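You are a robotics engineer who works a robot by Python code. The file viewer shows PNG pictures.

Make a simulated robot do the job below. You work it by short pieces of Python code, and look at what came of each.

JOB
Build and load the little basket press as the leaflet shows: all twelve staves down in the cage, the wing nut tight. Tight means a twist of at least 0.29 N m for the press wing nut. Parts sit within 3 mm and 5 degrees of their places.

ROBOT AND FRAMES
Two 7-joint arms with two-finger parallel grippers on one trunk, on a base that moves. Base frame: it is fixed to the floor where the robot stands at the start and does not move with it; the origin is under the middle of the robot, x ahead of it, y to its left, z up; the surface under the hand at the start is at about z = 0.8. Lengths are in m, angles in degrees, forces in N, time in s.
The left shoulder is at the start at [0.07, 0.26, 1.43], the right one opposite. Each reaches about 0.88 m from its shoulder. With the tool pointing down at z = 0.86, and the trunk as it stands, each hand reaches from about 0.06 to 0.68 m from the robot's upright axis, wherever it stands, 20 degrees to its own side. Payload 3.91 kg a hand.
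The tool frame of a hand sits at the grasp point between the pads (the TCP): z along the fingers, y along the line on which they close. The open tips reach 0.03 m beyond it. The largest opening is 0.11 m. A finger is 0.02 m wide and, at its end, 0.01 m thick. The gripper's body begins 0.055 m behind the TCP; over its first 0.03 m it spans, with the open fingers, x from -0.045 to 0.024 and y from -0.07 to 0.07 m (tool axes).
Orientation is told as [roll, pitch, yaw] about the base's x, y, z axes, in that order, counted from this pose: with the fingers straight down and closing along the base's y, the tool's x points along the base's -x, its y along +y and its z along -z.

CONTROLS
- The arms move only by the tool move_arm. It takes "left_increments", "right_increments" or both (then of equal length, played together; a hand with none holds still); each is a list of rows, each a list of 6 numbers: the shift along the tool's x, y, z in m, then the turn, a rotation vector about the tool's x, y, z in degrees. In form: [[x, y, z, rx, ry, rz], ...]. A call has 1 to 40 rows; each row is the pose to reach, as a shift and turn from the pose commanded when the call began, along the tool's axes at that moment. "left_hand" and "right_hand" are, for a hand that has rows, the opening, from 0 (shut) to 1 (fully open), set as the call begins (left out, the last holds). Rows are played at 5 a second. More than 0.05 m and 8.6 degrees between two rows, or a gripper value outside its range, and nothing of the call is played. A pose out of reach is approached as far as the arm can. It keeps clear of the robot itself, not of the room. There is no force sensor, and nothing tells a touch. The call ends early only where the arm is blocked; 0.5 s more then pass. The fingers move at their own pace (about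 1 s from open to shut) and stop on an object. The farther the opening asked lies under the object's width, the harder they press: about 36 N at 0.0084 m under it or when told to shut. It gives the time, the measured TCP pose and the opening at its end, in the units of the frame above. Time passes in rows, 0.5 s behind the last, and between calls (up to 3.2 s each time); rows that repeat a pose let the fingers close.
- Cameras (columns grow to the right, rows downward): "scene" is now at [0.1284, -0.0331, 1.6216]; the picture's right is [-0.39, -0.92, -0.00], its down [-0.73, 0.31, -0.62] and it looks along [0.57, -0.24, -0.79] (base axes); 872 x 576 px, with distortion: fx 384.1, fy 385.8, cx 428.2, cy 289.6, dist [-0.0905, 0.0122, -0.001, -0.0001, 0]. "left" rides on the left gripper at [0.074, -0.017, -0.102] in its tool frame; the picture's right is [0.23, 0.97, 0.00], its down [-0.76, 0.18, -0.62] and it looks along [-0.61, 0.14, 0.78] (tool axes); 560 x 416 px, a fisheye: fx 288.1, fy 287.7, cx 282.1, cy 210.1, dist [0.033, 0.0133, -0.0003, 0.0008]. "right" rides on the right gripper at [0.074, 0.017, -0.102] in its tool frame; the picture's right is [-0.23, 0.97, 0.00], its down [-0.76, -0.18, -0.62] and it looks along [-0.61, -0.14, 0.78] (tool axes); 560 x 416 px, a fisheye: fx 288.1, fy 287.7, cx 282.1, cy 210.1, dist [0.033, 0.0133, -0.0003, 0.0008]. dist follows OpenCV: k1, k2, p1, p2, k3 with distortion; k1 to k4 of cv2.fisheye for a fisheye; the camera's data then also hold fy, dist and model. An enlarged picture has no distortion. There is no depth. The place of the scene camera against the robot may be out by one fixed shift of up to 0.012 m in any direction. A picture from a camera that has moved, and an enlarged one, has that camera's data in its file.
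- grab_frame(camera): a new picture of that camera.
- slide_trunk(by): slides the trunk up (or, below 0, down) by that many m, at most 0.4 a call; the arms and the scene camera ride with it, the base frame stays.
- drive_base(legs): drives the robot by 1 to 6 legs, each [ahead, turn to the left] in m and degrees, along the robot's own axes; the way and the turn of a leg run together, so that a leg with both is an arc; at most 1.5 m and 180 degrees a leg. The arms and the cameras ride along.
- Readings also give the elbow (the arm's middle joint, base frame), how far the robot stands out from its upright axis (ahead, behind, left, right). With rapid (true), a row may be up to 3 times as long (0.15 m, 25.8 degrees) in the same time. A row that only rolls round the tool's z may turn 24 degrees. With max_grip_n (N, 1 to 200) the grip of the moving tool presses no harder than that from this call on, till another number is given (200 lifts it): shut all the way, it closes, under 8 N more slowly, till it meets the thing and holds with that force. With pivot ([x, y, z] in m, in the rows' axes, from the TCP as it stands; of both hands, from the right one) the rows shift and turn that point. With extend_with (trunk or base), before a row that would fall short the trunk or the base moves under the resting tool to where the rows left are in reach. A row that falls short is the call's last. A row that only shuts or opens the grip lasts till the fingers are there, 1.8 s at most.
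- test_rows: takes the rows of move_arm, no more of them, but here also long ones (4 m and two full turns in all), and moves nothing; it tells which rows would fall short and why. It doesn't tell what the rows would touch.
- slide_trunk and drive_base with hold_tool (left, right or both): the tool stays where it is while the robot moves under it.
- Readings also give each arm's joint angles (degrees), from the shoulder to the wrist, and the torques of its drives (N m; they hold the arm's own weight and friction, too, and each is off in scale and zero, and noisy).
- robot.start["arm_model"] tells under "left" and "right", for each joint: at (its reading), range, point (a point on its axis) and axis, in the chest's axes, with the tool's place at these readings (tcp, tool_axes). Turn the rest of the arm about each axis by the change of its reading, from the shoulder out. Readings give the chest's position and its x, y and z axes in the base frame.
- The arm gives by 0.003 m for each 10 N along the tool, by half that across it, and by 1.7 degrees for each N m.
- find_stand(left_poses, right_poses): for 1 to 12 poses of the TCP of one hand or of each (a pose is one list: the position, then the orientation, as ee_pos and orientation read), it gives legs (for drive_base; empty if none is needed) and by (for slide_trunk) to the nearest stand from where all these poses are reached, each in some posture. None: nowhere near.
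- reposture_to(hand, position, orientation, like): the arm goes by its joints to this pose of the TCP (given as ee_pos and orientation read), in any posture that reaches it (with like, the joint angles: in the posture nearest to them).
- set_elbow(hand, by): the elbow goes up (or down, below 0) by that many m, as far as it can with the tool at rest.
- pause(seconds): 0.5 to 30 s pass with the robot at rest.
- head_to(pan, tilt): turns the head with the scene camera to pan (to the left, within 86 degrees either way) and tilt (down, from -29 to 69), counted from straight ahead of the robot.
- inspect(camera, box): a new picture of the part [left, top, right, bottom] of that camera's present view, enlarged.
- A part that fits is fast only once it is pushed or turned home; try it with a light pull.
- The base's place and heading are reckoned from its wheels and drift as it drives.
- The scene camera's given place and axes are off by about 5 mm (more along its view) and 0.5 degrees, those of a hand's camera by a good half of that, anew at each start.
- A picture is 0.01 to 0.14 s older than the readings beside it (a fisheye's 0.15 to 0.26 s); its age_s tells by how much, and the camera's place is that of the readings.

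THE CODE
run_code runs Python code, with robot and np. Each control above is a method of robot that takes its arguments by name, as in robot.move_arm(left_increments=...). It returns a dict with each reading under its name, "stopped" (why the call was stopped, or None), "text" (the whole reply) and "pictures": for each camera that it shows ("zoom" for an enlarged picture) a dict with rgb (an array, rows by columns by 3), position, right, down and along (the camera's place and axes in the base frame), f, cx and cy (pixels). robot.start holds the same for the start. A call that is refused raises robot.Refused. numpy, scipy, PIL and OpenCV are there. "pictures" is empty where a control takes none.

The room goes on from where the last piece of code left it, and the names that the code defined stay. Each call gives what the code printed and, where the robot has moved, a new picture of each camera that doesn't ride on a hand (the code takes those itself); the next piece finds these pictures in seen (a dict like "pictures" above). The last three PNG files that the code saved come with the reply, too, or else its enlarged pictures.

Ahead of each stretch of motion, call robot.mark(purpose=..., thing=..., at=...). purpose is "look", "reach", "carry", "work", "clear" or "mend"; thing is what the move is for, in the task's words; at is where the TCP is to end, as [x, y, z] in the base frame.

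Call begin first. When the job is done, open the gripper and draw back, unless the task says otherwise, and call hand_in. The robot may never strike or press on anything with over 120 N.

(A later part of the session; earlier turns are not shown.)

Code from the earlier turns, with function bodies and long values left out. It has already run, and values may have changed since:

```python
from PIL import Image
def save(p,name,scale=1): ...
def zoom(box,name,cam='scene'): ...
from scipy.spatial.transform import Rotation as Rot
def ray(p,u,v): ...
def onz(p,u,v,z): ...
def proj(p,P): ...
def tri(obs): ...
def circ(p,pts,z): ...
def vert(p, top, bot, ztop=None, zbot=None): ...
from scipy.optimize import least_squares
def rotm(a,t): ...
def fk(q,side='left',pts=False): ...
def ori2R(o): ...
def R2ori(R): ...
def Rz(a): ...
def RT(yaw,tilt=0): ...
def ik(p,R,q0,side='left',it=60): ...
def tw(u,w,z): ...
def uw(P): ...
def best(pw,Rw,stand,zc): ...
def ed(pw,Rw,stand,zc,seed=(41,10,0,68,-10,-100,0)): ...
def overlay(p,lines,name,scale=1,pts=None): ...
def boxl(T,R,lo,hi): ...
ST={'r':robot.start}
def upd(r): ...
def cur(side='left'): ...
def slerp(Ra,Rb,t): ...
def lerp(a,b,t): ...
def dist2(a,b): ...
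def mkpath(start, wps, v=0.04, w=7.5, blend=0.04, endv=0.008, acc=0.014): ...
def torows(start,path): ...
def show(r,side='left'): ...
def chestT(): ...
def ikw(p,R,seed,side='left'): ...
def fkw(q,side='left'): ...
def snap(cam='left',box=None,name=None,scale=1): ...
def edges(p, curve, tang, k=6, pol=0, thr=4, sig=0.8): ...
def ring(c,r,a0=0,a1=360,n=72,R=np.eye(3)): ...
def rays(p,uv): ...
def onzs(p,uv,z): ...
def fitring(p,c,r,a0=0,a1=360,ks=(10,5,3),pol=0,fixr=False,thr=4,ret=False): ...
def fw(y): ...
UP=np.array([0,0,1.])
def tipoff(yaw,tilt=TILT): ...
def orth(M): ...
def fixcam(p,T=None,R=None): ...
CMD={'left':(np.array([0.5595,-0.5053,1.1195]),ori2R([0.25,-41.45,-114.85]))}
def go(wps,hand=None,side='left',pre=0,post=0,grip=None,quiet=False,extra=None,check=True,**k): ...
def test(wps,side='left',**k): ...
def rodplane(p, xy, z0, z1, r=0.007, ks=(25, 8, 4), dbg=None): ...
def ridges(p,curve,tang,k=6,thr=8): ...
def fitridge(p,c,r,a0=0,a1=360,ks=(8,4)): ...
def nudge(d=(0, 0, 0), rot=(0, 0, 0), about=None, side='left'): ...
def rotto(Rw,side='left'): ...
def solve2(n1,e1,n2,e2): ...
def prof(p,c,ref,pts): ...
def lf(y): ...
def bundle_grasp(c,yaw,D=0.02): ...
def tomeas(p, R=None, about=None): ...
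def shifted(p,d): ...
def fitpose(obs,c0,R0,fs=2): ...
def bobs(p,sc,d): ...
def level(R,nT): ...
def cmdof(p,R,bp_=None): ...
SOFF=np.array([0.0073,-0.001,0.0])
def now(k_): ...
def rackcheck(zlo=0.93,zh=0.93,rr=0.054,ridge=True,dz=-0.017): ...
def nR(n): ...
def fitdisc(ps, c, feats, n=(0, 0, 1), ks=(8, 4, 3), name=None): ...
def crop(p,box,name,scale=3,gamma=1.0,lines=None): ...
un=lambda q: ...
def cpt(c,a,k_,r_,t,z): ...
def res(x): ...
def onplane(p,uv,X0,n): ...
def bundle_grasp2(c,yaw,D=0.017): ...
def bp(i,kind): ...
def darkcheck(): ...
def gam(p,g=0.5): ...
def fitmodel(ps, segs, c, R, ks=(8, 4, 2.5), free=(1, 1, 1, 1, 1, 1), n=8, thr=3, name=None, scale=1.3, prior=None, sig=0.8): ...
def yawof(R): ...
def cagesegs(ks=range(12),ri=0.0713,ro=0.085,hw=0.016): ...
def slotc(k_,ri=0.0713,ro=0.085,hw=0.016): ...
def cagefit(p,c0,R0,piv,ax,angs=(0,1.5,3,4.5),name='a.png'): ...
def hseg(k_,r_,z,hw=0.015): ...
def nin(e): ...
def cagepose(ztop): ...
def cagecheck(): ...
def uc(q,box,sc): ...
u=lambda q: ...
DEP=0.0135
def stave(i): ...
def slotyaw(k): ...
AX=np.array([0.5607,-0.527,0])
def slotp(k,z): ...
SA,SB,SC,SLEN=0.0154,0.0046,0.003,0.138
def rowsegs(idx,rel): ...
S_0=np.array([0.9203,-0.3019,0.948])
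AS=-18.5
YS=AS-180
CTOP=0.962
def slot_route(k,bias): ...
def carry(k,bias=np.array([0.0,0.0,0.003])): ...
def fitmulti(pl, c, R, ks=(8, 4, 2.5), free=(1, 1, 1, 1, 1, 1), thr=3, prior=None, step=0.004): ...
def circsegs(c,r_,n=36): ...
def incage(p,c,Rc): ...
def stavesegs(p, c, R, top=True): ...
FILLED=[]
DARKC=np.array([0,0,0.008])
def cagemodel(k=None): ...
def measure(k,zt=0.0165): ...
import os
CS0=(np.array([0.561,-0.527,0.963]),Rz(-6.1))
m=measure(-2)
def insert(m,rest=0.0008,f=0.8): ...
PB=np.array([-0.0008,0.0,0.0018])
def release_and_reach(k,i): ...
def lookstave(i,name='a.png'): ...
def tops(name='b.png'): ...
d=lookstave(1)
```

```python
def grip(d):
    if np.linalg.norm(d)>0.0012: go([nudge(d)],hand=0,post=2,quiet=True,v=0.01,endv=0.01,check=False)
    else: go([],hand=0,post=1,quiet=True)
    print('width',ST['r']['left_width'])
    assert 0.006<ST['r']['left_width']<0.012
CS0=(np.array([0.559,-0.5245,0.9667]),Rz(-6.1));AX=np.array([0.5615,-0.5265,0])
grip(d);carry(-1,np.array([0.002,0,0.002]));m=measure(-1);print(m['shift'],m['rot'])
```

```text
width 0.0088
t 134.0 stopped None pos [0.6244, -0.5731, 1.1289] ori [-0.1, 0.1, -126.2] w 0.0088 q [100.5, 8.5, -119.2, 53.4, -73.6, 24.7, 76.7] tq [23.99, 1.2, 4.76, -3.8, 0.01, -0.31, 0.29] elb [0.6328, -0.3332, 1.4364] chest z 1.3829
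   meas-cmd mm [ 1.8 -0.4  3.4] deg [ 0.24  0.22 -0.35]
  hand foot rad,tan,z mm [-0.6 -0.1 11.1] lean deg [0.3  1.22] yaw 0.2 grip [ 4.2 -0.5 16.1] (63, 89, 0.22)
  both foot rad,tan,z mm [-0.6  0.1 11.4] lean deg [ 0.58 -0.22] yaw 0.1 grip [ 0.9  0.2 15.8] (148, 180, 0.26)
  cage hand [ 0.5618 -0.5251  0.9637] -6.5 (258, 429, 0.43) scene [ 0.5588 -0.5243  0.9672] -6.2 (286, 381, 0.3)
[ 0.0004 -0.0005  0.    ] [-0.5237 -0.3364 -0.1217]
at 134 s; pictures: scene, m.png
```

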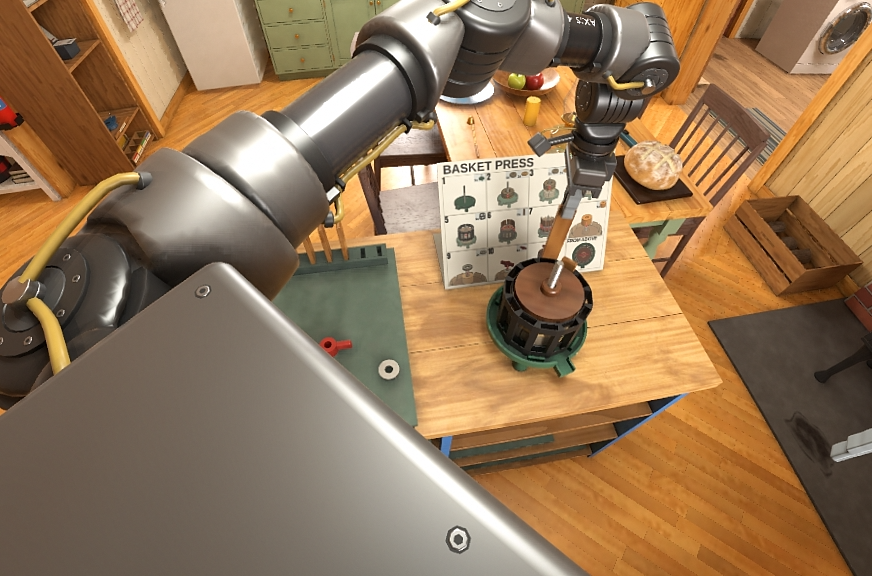

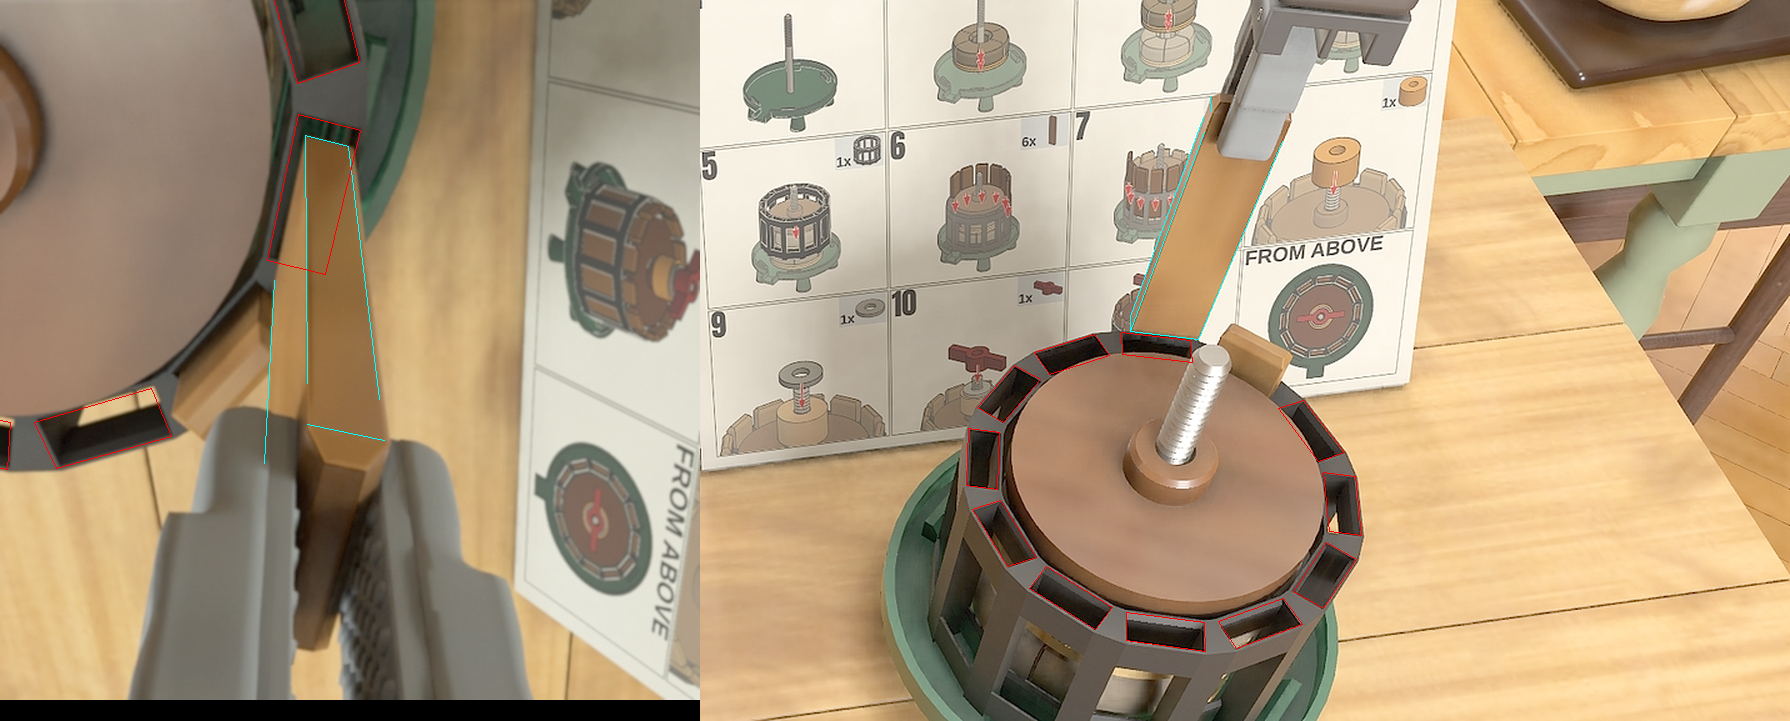

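```python
_old=stavesegs
def stavesegs(p,c,R,top=True):
    S=_old(p,c,R,False)
    if top: S+=[((sx*(SA-0.0025),0.002,0),(sx*(SA-0.0025),-0.002,0)) for sx in (1,-1)]*3
    return S
PB=np.array([0.001,0.0005,0.003])
def cycle(kprev,i,k,bias):
    global m
    insert(m);release_and_reach(kprev,i);d=lookstave(i,'c.png');tops('t.png')
    assert np.linalg.norm(d)<0.007
    grip(d);carry(k,np.array(bias));m=measure(k);print('shift',m['shift'],'rot',m['rot'])
cycle(-1,2,0,[0.0015,0,0.003])
```

```text
t 136.2 stopped None pos [0.6228, -0.5718, 1.0057] ori [0.7, -0.2, -126.1] w 0.0088 q [88.6, 6.8, -122.2, 48.3, -63.5, 19.0, 77.7] tq [20.92, -2.9, 4.56, -1.7, 0.04, 0.65, 0.35] elb [0.6222, -0.3419, 1.3537] chest z 1.3812
   meas-cmd mm [0.5 0.2 4.8] deg [-0.05  0.02 -0.15]
stave 3 [ 0.9468 -0.2237  0.9469] from plan [-0.2 -1.5 -1.1] tool error mm [-0.6 -0.2  1.3] (101, 192, 0.27) meas-cmd [ 1.4 -0.8  0.6]
cage (head camera) [ 0.5589 -0.5243  0.9669] -6.1 (267, 429, 0.32)
width 0.009
t 145.6 stopped None pos [0.6381, -0.5364, 1.1288] ori [0.2, 0.0, -96.3] w 0.009 q [103.7, 16.3, -120.8, 69.4, -69.0, 21.5, 114.4] tq [23.78, 0.16, 5.19, -3.45, -0.13, -0.32, 0.35] elb [0.6754, -0.3047, 1.4591] chest z 1.3836
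   meas-cmd mm [ 0.4 -1.5  4.3] deg [ 0.08  0.   -0.45]
  hand foot rad,tan,z mm [ 0.1 -0.1 17.3] lean deg [-0.24  0.82] yaw -0.3 grip [ 5.3 -0.9  9.1] (70, 105, 0.36)
  both foot rad,tan,z mm [ 0.3 -1.8  9.7] lean deg [ 0.02 -0.08] yaw -0.6 grip [ 1.5 -0.1 16.7] (135, 196, 0.27)
  cage hand [ 0.5604 -0.5242  0.9644] -6.4 (257, 405, 0.42) scene [ 0.5587 -0.5243  0.9673] -6.4 (275, 357, 0.3)
shift [-0.0001  0.0018  0.    ] rot [-0.082  -0.0138  0.6495]
at 146 s; pictures: scene, c.png, t.png, m.png
```

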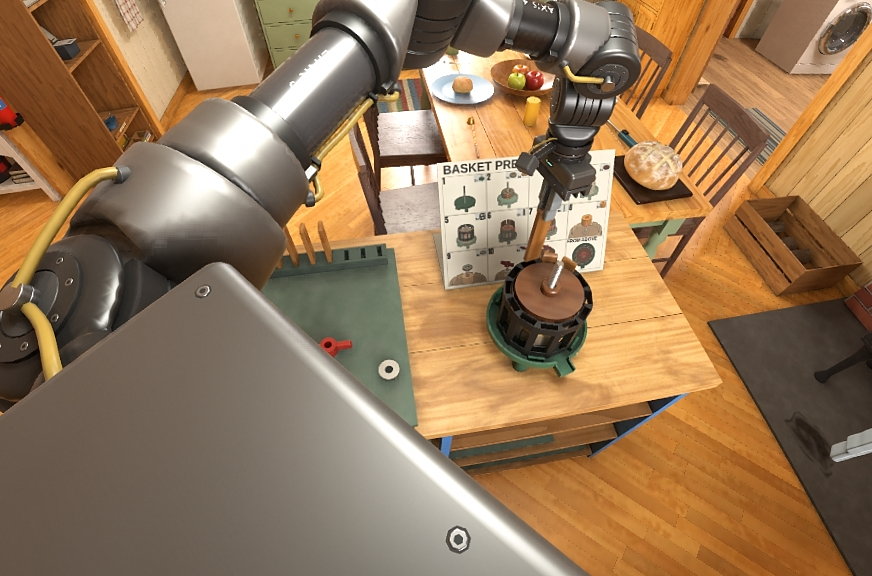

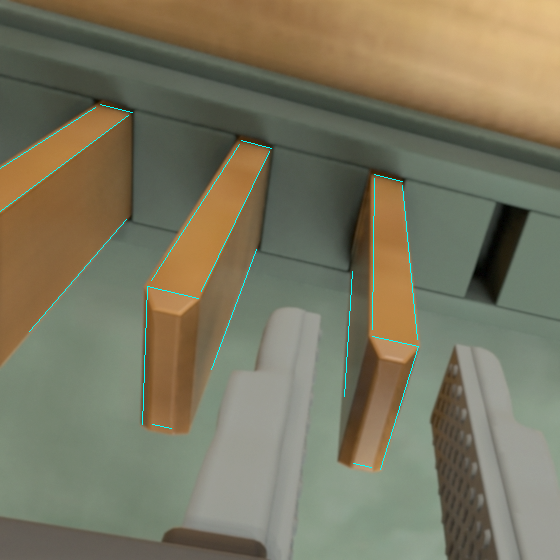

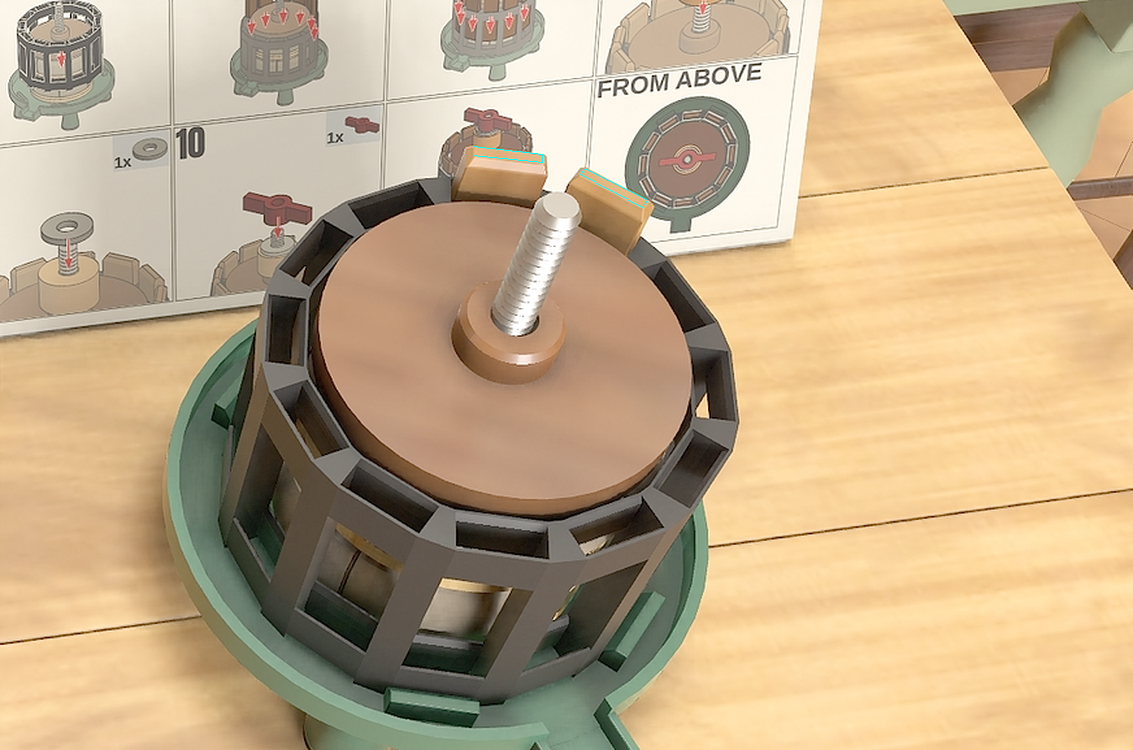

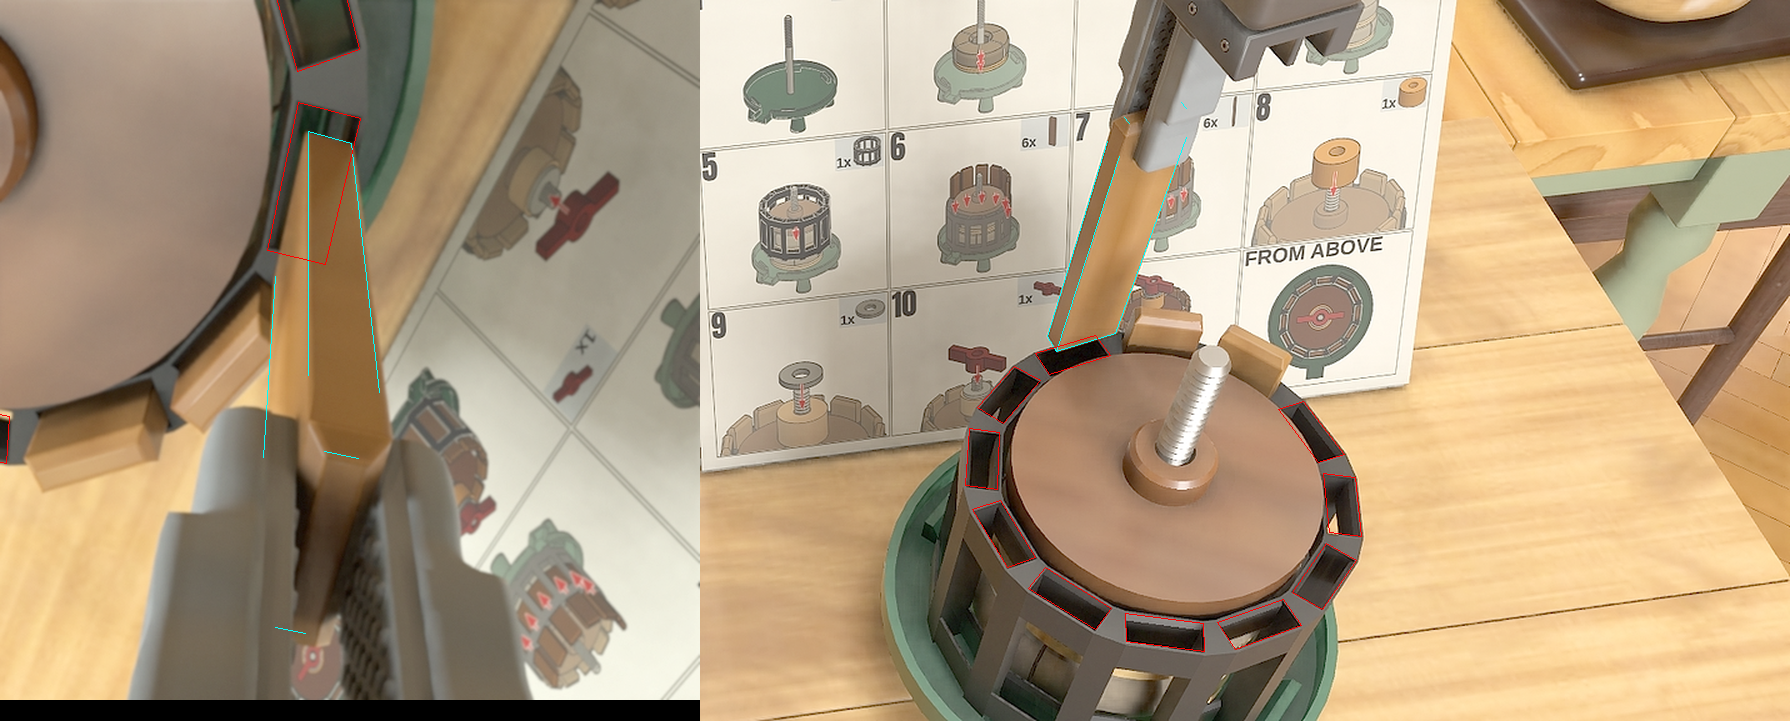

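```python
def fitmulti(pl,c,R,ks=(8,4,2.5),free=(1,1,1,1,1,1),thr=3,prior=None,step=0.004):
    c=np.array(c,float);free=np.array(free,bool);PL=[]
    for p,segs in pl:
        M=[];TG=[]
        for A_,B_ in segs:
            A_,B_=np.array(A_,float),np.array(B_,float);L_=np.linalg.norm(B_-A_);n=int(np.clip(L_/step,4,24))
            M.append(A_+np.outer(np.linspace(0.12,0.88,n),B_-A_));TG.append(np.tile((B_-A_)/L_,(n,1)))
        PL.append((p,np.concatenate(M),np.concatenate(TG)))
    for k in ks:
        data=[]
        for p,M,TG in PL:
            uv,i=edges(p,M@R.T+c,TG@R.T,k=k,thr=thr)
            if len(i)==0: continue
            X=M[i]@R.T+c;t=proj(p,X+TG[i]@R.T*1e-3)-proj(p,X);t/=np.linalg.norm(t,axis=1)[:,None];data.append((p,uv,M[i],np.c_[t[:,1],-t[:,0]]))
        def un_(y): x=np.zeros(6);x[free]=y;return c+x[:3],Rot.from_rotvec(x[3:]).as_matrix()@R
        def res(y):
            cc,RR=un_(y);o=[((proj(p,M@RR.T+cc)-uv)*nn).sum(1) for p,uv,M,nn in data]
            return np.concatenate(o+([np.tile(prior(cc,RR)/10,200)] if prior else []))
        s=least_squares(res,np.zeros(free.sum()),loss='cauchy',f_scale=max(0.5,k/5),x_scale=np.array([1,1,1,12,12,12])[free]*1e-3);c,R=un_(s.x)
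    N=sum(len(d[1]) for d in data);f=np.abs(s.fun[:N])
    return c,R,(int((f<1.0).sum()),sum(len(x[1]) for x in PL),round(float(np.median(f)),2))
def boxfor(p,X,m=8):
    q=proj(p,X);h,w=np.asarray(p['rgb']).shape[:2];return [max(0,q[:,0].min()-m),max(0,q[:,1].min()-m),min(w,q[:,0].max()+m),min(h,q[:,1].max()+m)]
def measure(k,zt=0.0165):
    T,R=cur();F=fixcam(snap('left'))
    Hw=gam(fixcam(snap('left',boxfor(F,ring(AX+UP*CTOP,0.088)[0]))),0.6);Hn=gam(fixcam(snap('left',[235,55,345,215])),0.7)
    Vv=gam(shifted(snap('scene',[490,185,640,345]),SOFF+[-0.003,-0.003,0]),0.6)
    cm=cagemodel(k)+circsegs(DARKC,0.0675)+circsegs(DARKC+[0,0,0.016],0.0163,12)+circsegs([0,0,0.0848],0.0055,8)
    best=None
    for dx in (0,0.003,-0.003):
        for dy in (0,0.003,-0.003):
            r_=fitmulti([(Hw,cm)],AX+UP*(CTOP+0.0015)+[dx,dy,0],Rz(-6.3),ks=(6,3),free=(1,1,1,0,0,0),step=0.006)
            if best is None or r_[2][0]>best[2][0]: best=r_
    ypr=lambda c,Rr:np.array([(yawof(Rr)+6.3)/0.15])
    ch,Rh,eh=fitmulti([(Hw,cm)],best[0],best[1],ks=(2.5,2),free=(1,1,1,0,0,1),prior=ypr)
    cs,Rs,es=fitmulti([(Vv,cm)],CS0[0],CS0[1],ks=(6,3,2),free=(1,1,1,0,0,1),prior=ypr)
    h,v=incage(Hn,ch,Rh),incage(Vv,cs,Rs);Tc=Rh.T@(T-ch);Rc=Rh.T@R;S0_=Rc@np.diag([1.,-1,-1]);c0=Tc+Rc@[0.001,0,zt]
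    def prior(c,Rr):
        d=Rc.T@(c-c0);w=Rot.from_matrix(S0_.T@Rr).as_rotvec();return np.array([d[0]/0.002,d[1]/0.0006,d[2]/0.0003,w[0]/0.01,w[1]/0.02,w[2]/0.003])
    best=None
    for dx in (0,0.002,-0.002):
        r_=fitmulti([(h,stavesegs(h,c0,S0_))],c0+Rc[:,0]*dx,S0_,ks=(12,6,3),prior=prior)
        if best is None or r_[2][0]>best[2][0]: best=r_
    c1,R1,e1=best
    c2,R2,e2=fitmulti([(h,stavesegs(h,c1,R1)),(v,stavesegs(v,c1,R1,False))],c1,R1,ks=(5,3,2),prior=prior)
    Q=Rz(30*k)
    for nm,c_,R_,e_ in (('hand',c1,R1,e1),('both',c2,R2,e2)):
        foot=Q.T@(c_-SLEN*R_[:,2])-[0.0782,0,0];lean=Q.T@R_[:,2];yw=(np.degrees(np.arctan2(*(Q.T@R_[:,0])[1::-1]))-90+90)%180-90
        print(' ',nm,'foot rad,tan,z mm',np.round(foot*1000,1),'lean deg',np.round(np.degrees(lean[:2]),2),'yaw',round(yw,1),'grip',np.round(1000*Rc.T@(c_-Tc),1),e_)
    print('  cage hand',ch,round(yawof(Rh),1),eh,'scene',cs,round(yawof(Rs),1),es)
    sl=lambda p:[(np.array(s_)@R2.T+c2,'cyan') for s_ in stavesegs(p,c2,R2)]+[(np.array(s_),'red') for s_ in cagemodel()]
    overlay(h,sl(h),'a.png',1.25);overlay(v,sl(v),'b.png',1.25);a_,b_=Image.open('a.png'),Image.open('b.png').crop((200,0,900,721))
    im=Image.new('RGB',(a_.width+b_.width,max(a_.height,b_.height)));im.paste(a_,(0,0));im.paste(b_,(a_.width,0));im.save('m.png');os.remove('a.png');os.remove('b.png')
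    W=Rh@Q
    return dict(shift=-W@np.r_[foot[:2],0],z=foot[2],rot=np.degrees(np.cross(W@lean,UP))-UP*yw,footT=Rc.T@(c2-SLEN*R2[:,2]-Tc),Hw=Hw,ch=ch,Rh=Rh,cs=cs,Rs=Rs,v=v,grip=Rc.T@(c2-Tc))
AX=np.array([0.561,-0.5252,0])
cycle(0,3,1,[0.001,0,0.003])
```

```text
t 147.9 stopped None pos [0.6391, -0.5329, 1.0035] ori [-0.1, -0.1, -95.2] w 0.009 q [90.9, 14.8, -123.1, 63.1, -60.2, 15.0, 114.0] tq [20.86, 0.14, 3.46, -2.32, -0.65, 0.06, 0.28] elb [0.6669, -0.3152, 1.3684] chest z 1.3834
   meas-cmd mm [1.5 0.1 1.9] deg [0.07 0.32 0.13]
stave 4 [ 0.96   -0.1845  0.9458] from plan [-0.2 -2.1 -2.2] tool error mm [-2.9 -1.4 -1.2] (98, 192, 0.21) meas-cmd [ 3.6 -0.2  2. ]
cage (head camera) [ 0.5592 -0.5248  0.9665] -6.2 (225, 405, 0.28)
width 0.0089
t 157.7 stopped None pos [0.6331, -0.495, 1.1274] ori [-0.1, 0.2, 114.3] w 0.0089 q [104.8, 22.9, -118.1, 83.5, -69.2, 15.8, -28.4] tq [21.12, -1.05, 5.48, -2.9, 0.01, -0.38, 0.3] elb [0.7077, -0.2772, 1.4593] chest z 1.3844
   meas-cmd mm [ 1.6 -1.4  2.9] deg [-0.04  0.03  0.15]
  hand foot rad,tan,z mm [ 0.4 -1.3  9.2] lean deg [-0.75  0.77] yaw 0.6 grip [-1.   0.3 16.4] (43, 105, 0.22)
  both foot rad,tan,z mm [ 1.2 -1.3  9.3] lean deg [-0.53  0.77] yaw 0.6 grip [-0.9 -1.  16.3] (89, 196, 0.45)
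  cage hand [ 0.5624 -0.5256  0.9638] -6.3 (141, 414, 0.4) scene [ 0.5592 -0.5248  0.9666] -6.3 (244, 414, 0.26)
shift [-0.0016  0.0008  0.    ] rot [ 0.4914  0.7916 -0.5502]
at 158 s; pictures: scene, c.png, t.png, m.png
```

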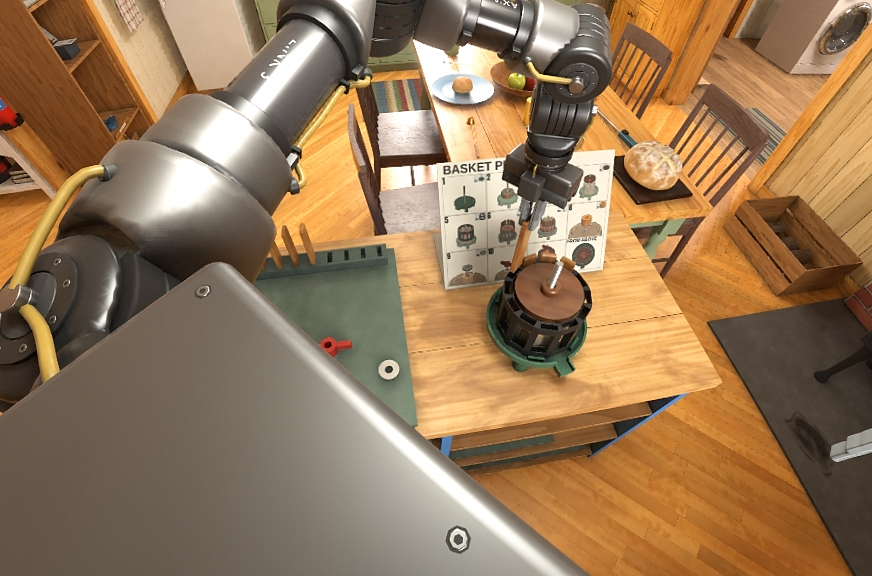

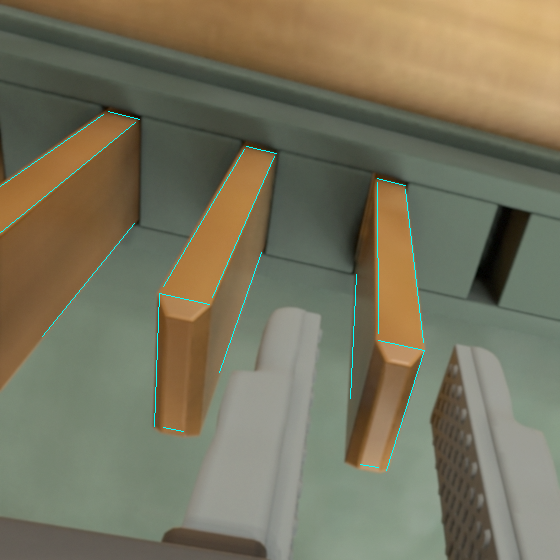

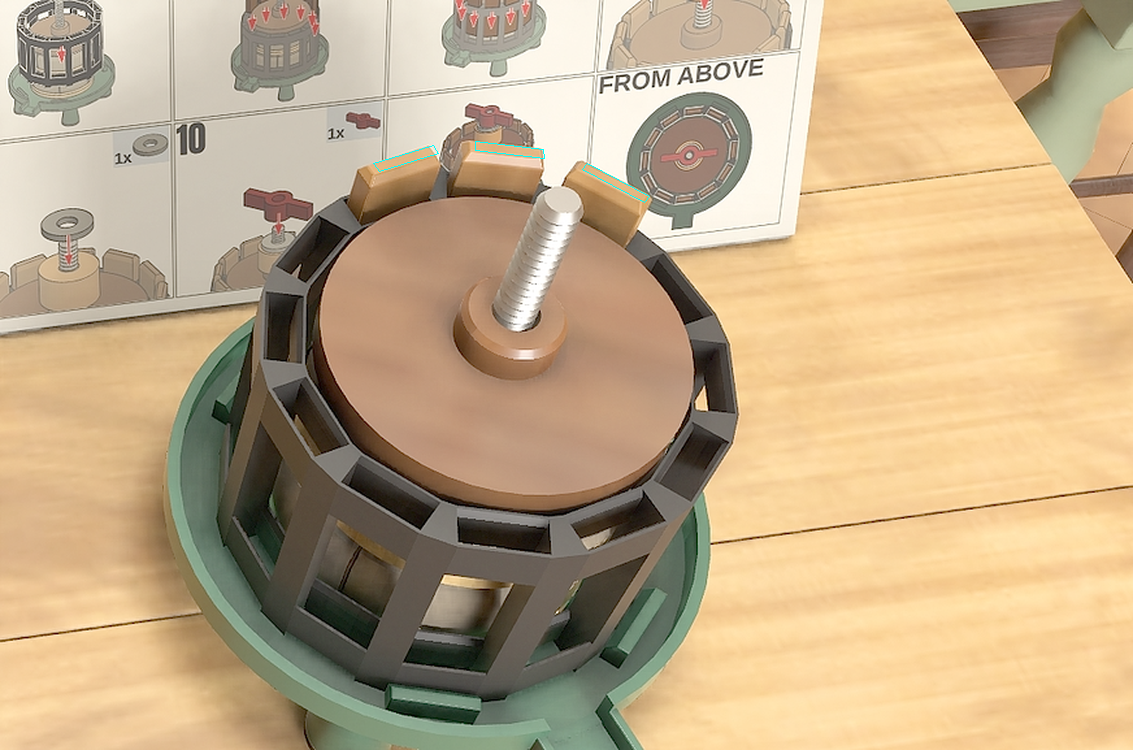

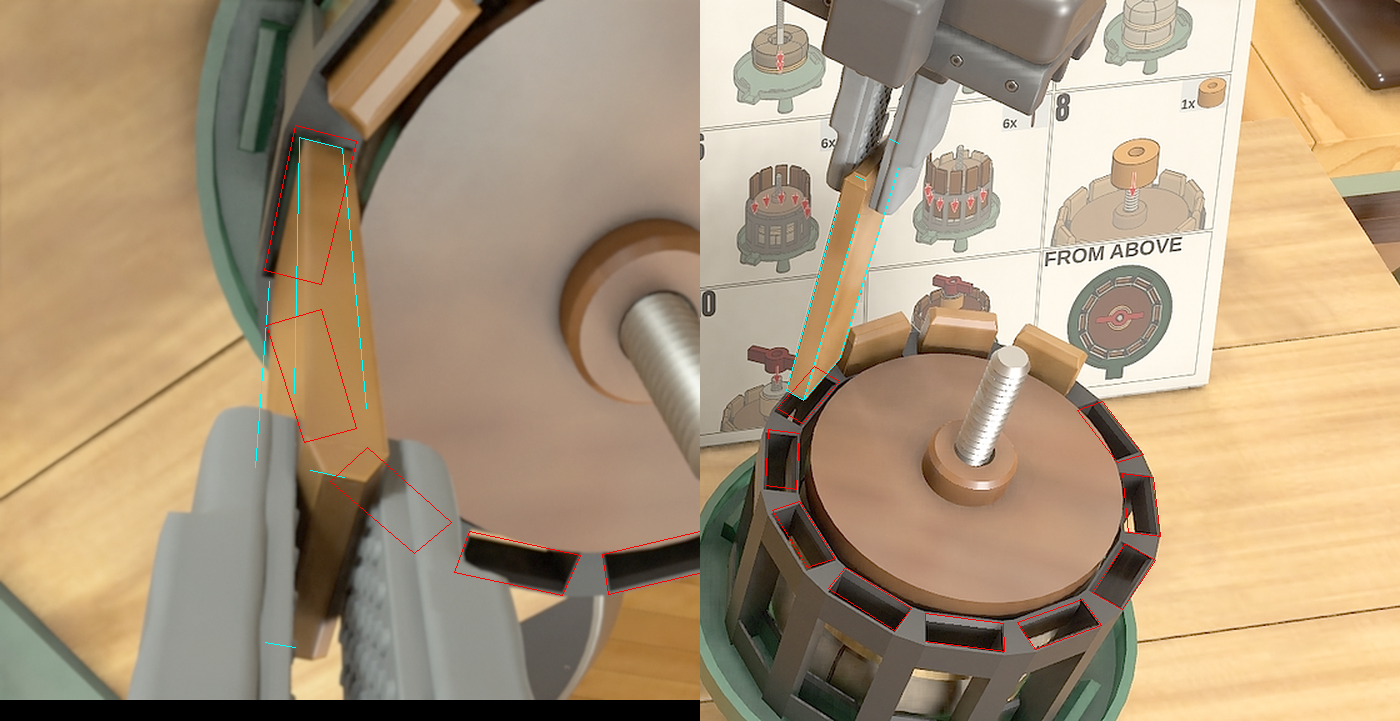

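```python
Hz=gam(fixcam(snap('left',[250,55,330,135])),0.55);hz=incage(Hz,m['ch'],m['Rh'])
overlay(hz,[(np.array(s_),'red') for s_ in cagesegs([1])],'a.png',1.4)
hw=incage(m['Hw'],m['ch'],m['Rh']);overlay(hw,[(np.array(s_),'red') for s_ in cagemodel()+circsegs(DARKC,0.0675)+circsegs(DARKC+[0,0,0.016],0.0163,12)+circsegs([0,0,0.0848],0.0055,8)],'b.png',1.7)
```

```text
at 158 s; pictures: a.png, b.png
```

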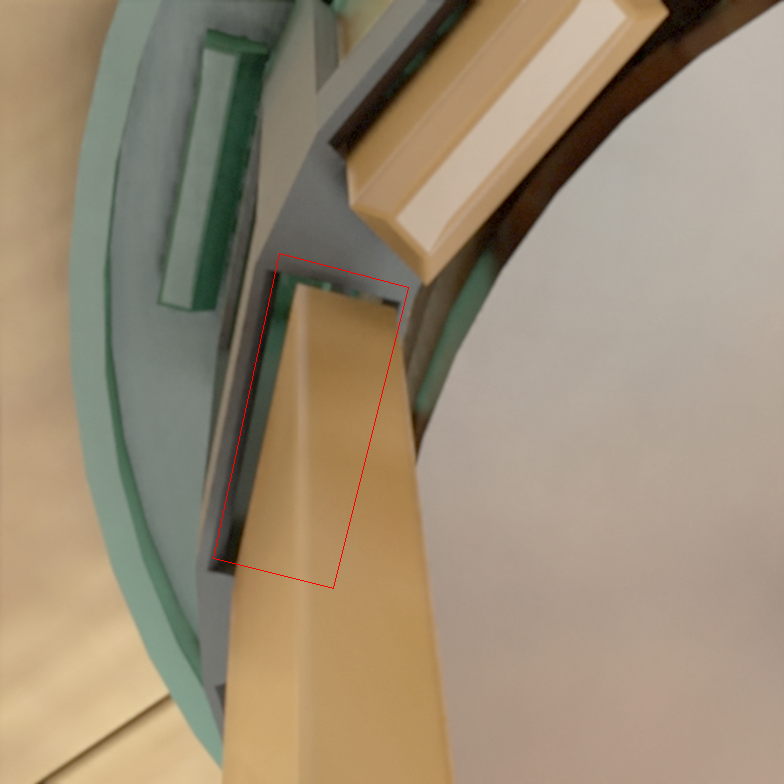

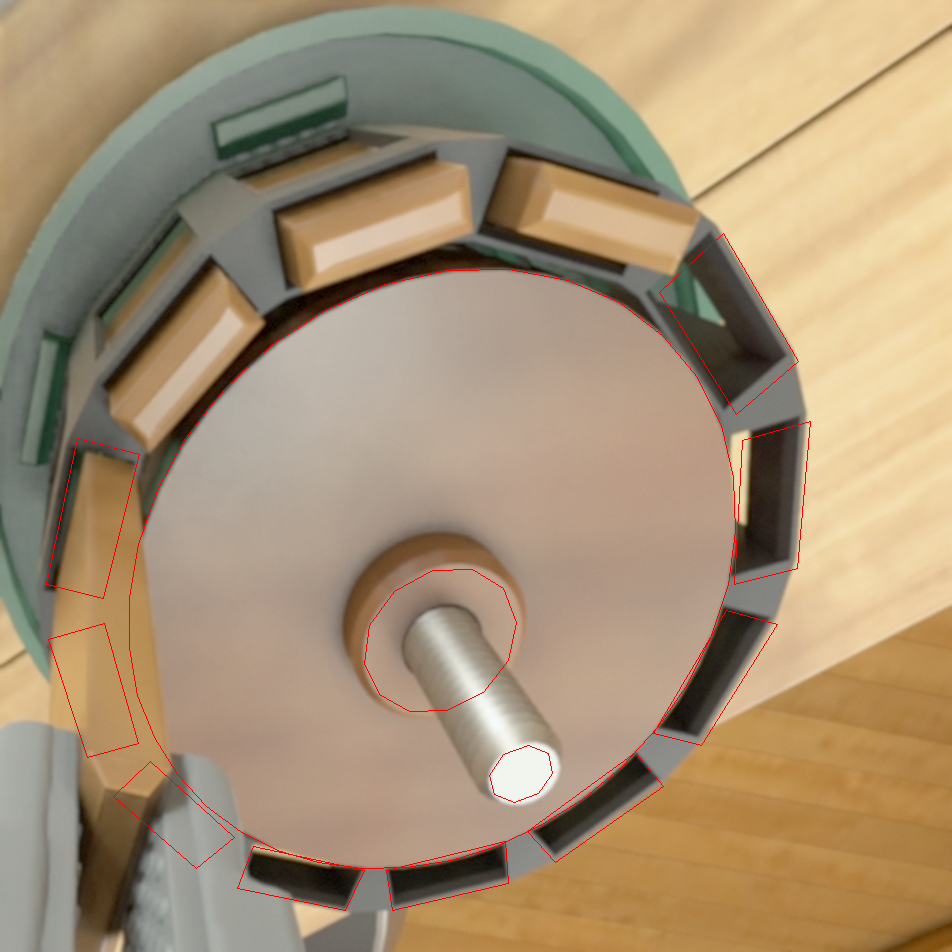

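```python
CY=[-6.2]
def fitcage(p,c0,cm,wide=True):
    best=None
    for dx,dy in ([(0,0),(0.003,0),(-0.003,0),(0,0.003),(0,-0.003)] if wide else [(0,0)]):
        r_=fitmulti([(p,cm)],np.array(c0)+[dx,dy,0],Rz(CY[0]),ks=(7,4),free=(1,1,1,0,0,0),step=0.006)
        if best is None or r_[2][0]>best[2][0]: best=r_
    c=best[0];best=None
    for dy in (-1.6,-0.8,0,0.8,1.6):
        r_=fitmulti([(p,cm)],c,Rz(CY[0]+dy),ks=(3,2),free=(1,1,1,0,0,1))
        if best is None or r_[2][0]>best[2][0]: best=r_
    return best
def fullmodel(k=None):
    S=cagemodel(k);return S+[s_ for j,s_ in enumerate(S) if j%2==1]+circsegs(DARKC,0.0675)+circsegs(DARKC+[0,0,0.016],0.0163,12)
def measure(k,zt=0.0165):
    T,R=cur();F=fixcam(snap('left'))
    Hw=gam(fixcam(snap('left',boxfor(F,ring(AX+UP*CTOP,0.088)[0]))),0.6);Hn=gam(fixcam(snap('left',[235,55,345,215])),0.7)
    Vv=gam(shifted(snap('scene',[490,185,640,345]),SOFF+[-0.003,-0.003,0]),0.6)
    cs,Rs,es=fitcage(Vv,CS0[0],fullmodel(k),False);CY[0]=yawof(Rs)
    ch,Rh,eh=fitcage(Hw,AX+UP*(CTOP+0.0015),fullmodel())
    h,v=incage(Hn,ch,Rh),incage(Vv,cs,Rs);Tc=Rh.T@(T-ch);Rc=Rh.T@R;S0_=Rc@np.diag([1.,-1,-1]);c0=Tc+Rc@[0.001,0,zt]
    def prior(c,Rr):
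        d=Rc.T@(c-c0);w=Rot.from_matrix(S0_.T@Rr).as_rotvec();return np.array([d[0]/0.002,d[1]/0.0006,d[2]/0.0003,w[0]/0.01,w[1]/0.02,w[2]/0.003])
    best=None
    for dx in (0,0.002,-0.002):
        r_=fitmulti([(h,stavesegs(h,c0,S0_))],c0+Rc[:,0]*dx,S0_,ks=(12,6,3),prior=prior)
        if best is None or r_[2][0]>best[2][0]: best=r_
    c1,R1,e1=best
    c2,R2,e2=fitmulti([(h,stavesegs(h,c1,R1)),(v,stavesegs(v,c1,R1,False))],c1,R1,ks=(5,3,2),prior=prior)
    Q=Rz(30*k)
    for nm,c_,R_,e_ in (('hand',c1,R1,e1),('both',c2,R2,e2)):
        foot=Q.T@(c_-SLEN*R_[:,2])-[0.0782,0,0];lean=Q.T@R_[:,2];yw=(np.degrees(np.arctan2(*(Q.T@R_[:,0])[1::-1]))-90+90)%180-90
        print(' ',nm,'foot rad,tan,z mm',np.round(foot*1000,1),'lean deg',np.round(np.degrees(lean[:2]),2),'yaw',round(yw,1),'grip',np.round(1000*Rc.T@(c_-Tc),1),e_)
    print('  cage hand',ch,round(yawof(Rh),1),eh,'scene',cs,round(yawof(Rs),1),es)
    sl=lambda p:[(np.array(s_)@R2.T+c2,'cyan') for s_ in stavesegs(p,c2,R2)]+[(np.array(s_),'red') for s_ in cagemodel()]
    overlay(h,sl(h),'a.png',1.25);overlay(v,sl(v),'b.png',1.25);a_,b_=Image.open('a.png'),Image.open('b.png').crop((200,0,900,721))
    im=Image.new('RGB',(a_.width+b_.width,max(a_.height,b_.height)));im.paste(a_,(0,0));im.paste(b_,(a_.width,0));im.save('m.png');os.remove('a.png');os.remove('b.png')
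    W=Rh@Q
    return dict(shift=-W@np.r_[foot[:2],0],z=foot[2],rot=np.degrees(np.cross(W@lean,UP))-UP*yw,footT=Rc.T@(c2-SLEN*R2[:,2]-Tc),Hw=Hw,ch=ch,Rh=Rh,cs=cs,Rs=Rs,v=v,grip=Rc.T@(c2-Tc))
def tops(name='b.png'):
    Vv=gam(shifted(snap('scene',[490,225,630,365]),SOFF+[-0.003,-0.003,0]),0.6)
    cs,Rs,es=fitcage(Vv,CS0[0],fullmodel(),False);v=incage(Vv,cs,Rs);L=[]
    for k in FILLED:
        Q=Rz(30*k+90);c=0.0782*fw(30*k)+UP*(SLEN-0.114)
        L.append((np.array([(SA-.0025,SB-.0025,0),(-SA+.0025,SB-.0025,0),(-SA+.0025,-SB+.0025,0),(SA-.0025,-SB+.0025,0),(SA-.0025,SB-.0025,0)])@Q.T+c,'cyan'))
    overlay(v,L,name,1.3);Image.open(name).crop((130,80,830,750)).save(name);print('cage (head camera)',cs,round(yawof(Rs),1),es)
m=measure(1);print(m['shift'],m['rot'])
```

```text
hand foot rad,tan,z mm [ 0.4 -2.1  9.1] lean deg [-0.39 -1.68] yaw -0.0 grip [ 4.6 -0.6 16.6] (45, 105, 0.32)
  both foot rad,tan,z mm [ 0.5 -2.1  9. ] lean deg [-0.7  -0.92] yaw -0.1 grip [ 2.8  0.  16.7] (56, 196, 0.41)
  cage hand [ 0.5624 -0.5256  0.9637] -5.6 (159, 477, 0.35) scene [ 0.5593 -0.5249  0.9665] -6.4 (266, 446, 0.28)
[-0.0013  0.0017  0.    ] [-1.1283  0.2517  0.1337]
at 158 s; pictures: m.png
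```

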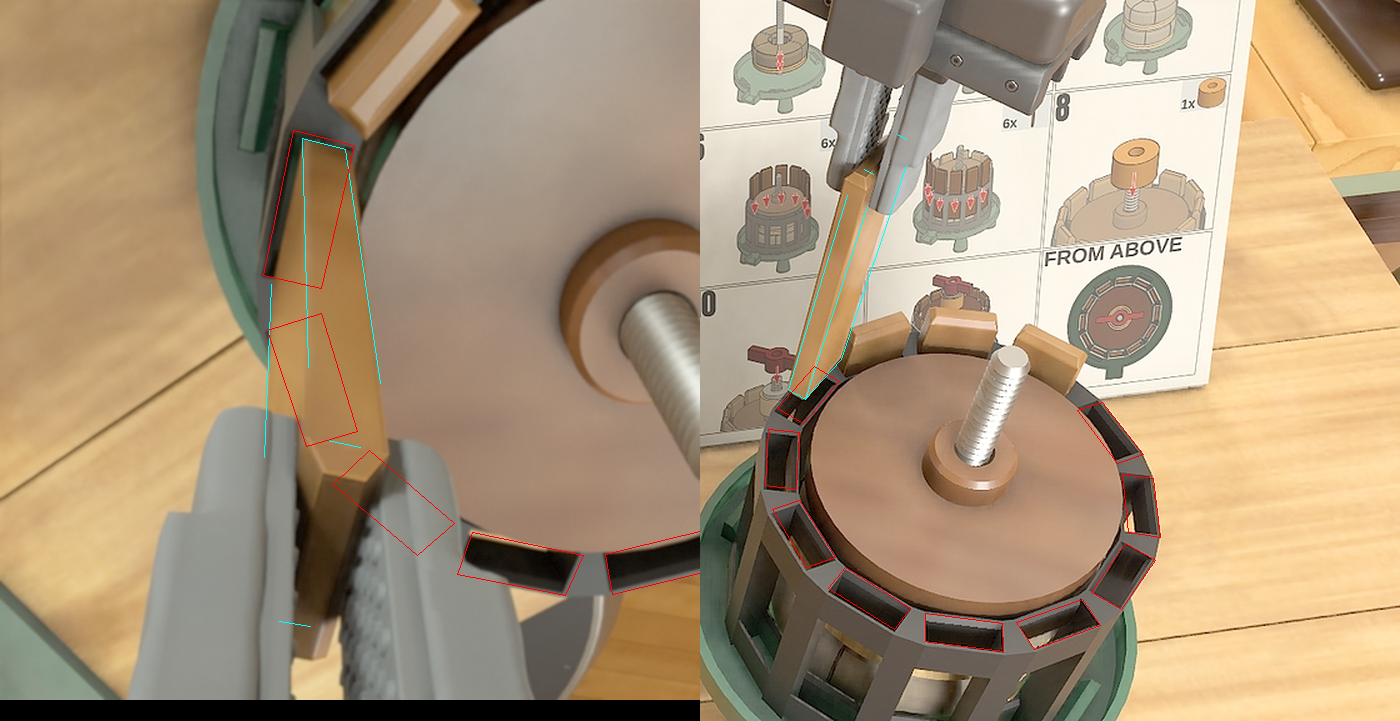

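```python
def measure(k,zt=0.0165):
    T,R=cur();F=fixcam(snap('left'))
    Hw=gam(fixcam(snap('left',boxfor(F,ring(AX+UP*CTOP,0.088)[0]))),0.6);Hn=gam(fixcam(snap('left',[235,55,345,215])),0.7)
    Vv=gam(shifted(snap('scene',[490,185,640,345]),SOFF+[-0.003,-0.003,0]),0.6)
    cs,Rs,es=fitcage(Vv,CS0[0],fullmodel(k),False);CY[0]=yawof(Rs)
    ch,Rh,eh=fitcage(Hw,AX+UP*(CTOP+0.0015),fullmodel())
    h,v=incage(Hn,ch,Rh),incage(Vv,cs,Rs);Tc=Rh.T@(T-ch);Rc=Rh.T@R;S0_=Rc@np.diag([1.,-1,-1]);c0=Tc+Rc@[0.0005,0,zt]
    def prior(c,Rr):
        d=Rc.T@(c-c0);w=Rot.from_matrix(S0_.T@Rr).as_rotvec();return np.array([d[0]/0.002,d[1]/0.0004,d[2]/0.0003,w[0]/0.01,w[1]/0.008,w[2]/0.003])
    best=None
    for dx in (-0.003,-0.0015,0,0.0015,0.003):
        for pit in (-0.8,0,0.8):
            for rol in (-0.5,0.5):
                r_=fitmulti([(h,stavesegs(h,c0,S0_))],c0+Rc[:,0]*dx,S0_@Rot.from_rotvec(np.radians([rol,pit,0])).as_matrix(),ks=(6,3),prior=prior,thr=2)
                sc=r_[2][0]-0.5*np.sum(prior(r_[0],r_[1])[[0,4]]**2)
                if best is None or sc>best[0]: best=(sc,r_)
    c1,R1,e1=best[1]
    c2,R2,e2=fitmulti([(h,stavesegs(h,c1,R1)),(v,stavesegs(v,c1,R1,False))],c1,R1,ks=(3,2),prior=prior,thr=2)
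    Q=Rz(30*k)
    for nm,c_,R_,e_ in (('hand',c1,R1,e1),('both',c2,R2,e2)):
        foot=Q.T@(c_-SLEN*R_[:,2])-[0.0782,0,0];lean=Q.T@R_[:,2];yw=(np.degrees(np.arctan2(*(Q.T@R_[:,0])[1::-1]))-90+90)%180-90
        print(' ',nm,'foot rad,tan,z mm',np.round(foot*1000,1),'lean deg',np.round(np.degrees(lean[:2]),2),'yaw',round(yw,1),'grip',np.round(1000*Rc.T@(c_-Tc),1),e_)
    print('  cage hand',ch,round(yawof(Rh),1),eh,'scene',cs,round(yawof(Rs),1),es)
    sl=lambda p:[(np.array(s_)@R2.T+c2,'cyan') for s_ in stavesegs(p,c2,R2)]+[(np.array(s_),'red') for s_ in cagemodel()]
    overlay(h,sl(h),'a.png',1.25);overlay(v,sl(v),'b.png',1.25);a_,b_=Image.open('a.png'),Image.open('b.png').crop((200,0,900,721))
    im=Image.new('RGB',(a_.width+b_.width,max(a_.height,b_.height)));im.paste(a_,(0,0));im.paste(b_,(a_.width,0));im.save('m.png');os.remove('a.png');os.remove('b.png')
    W=Rh@Q
    return dict(shift=-W@np.r_[foot[:2],0],z=foot[2],rot=np.clip(np.degrees(np.cross(W@lean,UP))-UP*yw,-0.8,0.8),footT=Rc.T@(c2-SLEN*R2[:,2]-Tc),Hw=Hw,ch=ch,Rh=Rh,cs=cs,Rs=Rs,v=v,grip=Rc.T@(c2-Tc))
m=measure(1);print(m['shift'],m['rot'])
assert np.linalg.norm(m['shift']-[-0.0013,0.0017,0])<0.001
S_0=S_0+[0,-0.0012,-0.0012];PB=np.array([0.0025,0.0,0.002])
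cycle(1,4,2,[0.001,-0.0005,0.003])
```

```text
hand foot rad,tan,z mm [-1.6 -0.3  9.2] lean deg [-0.12 -0.03] yaw -0.1 grip [-1.   0.8 16.4] (58, 105, 0.35)
  both foot rad,tan,z mm [-1.7 -0.3  9.3] lean deg [ 0.02 -0.03] yaw -0.1 grip [-1.   0.5 16.3] (64, 196, 0.42)
  cage hand [ 0.5624 -0.5256  0.9638] -5.6 (156, 477, 0.37) scene [ 0.5593 -0.5249  0.9665] -6.5 (264, 446, 0.29)
[0.0014 0.001  0.    ] [-0.0167 -0.0245  0.1068]
Traceback (most recent call last):
  File "code87", line 31, in <module>
    assert np.linalg.norm(m['shift']-[-0.0013,0.0017,0])<0.001
           ^^^^^^^^^^^^^^^^^^^^^^^^^^^^^^^^^^^^^^^^^^^^^^^^^^^
AssertionError
at 158 s; pictures: m.png
```

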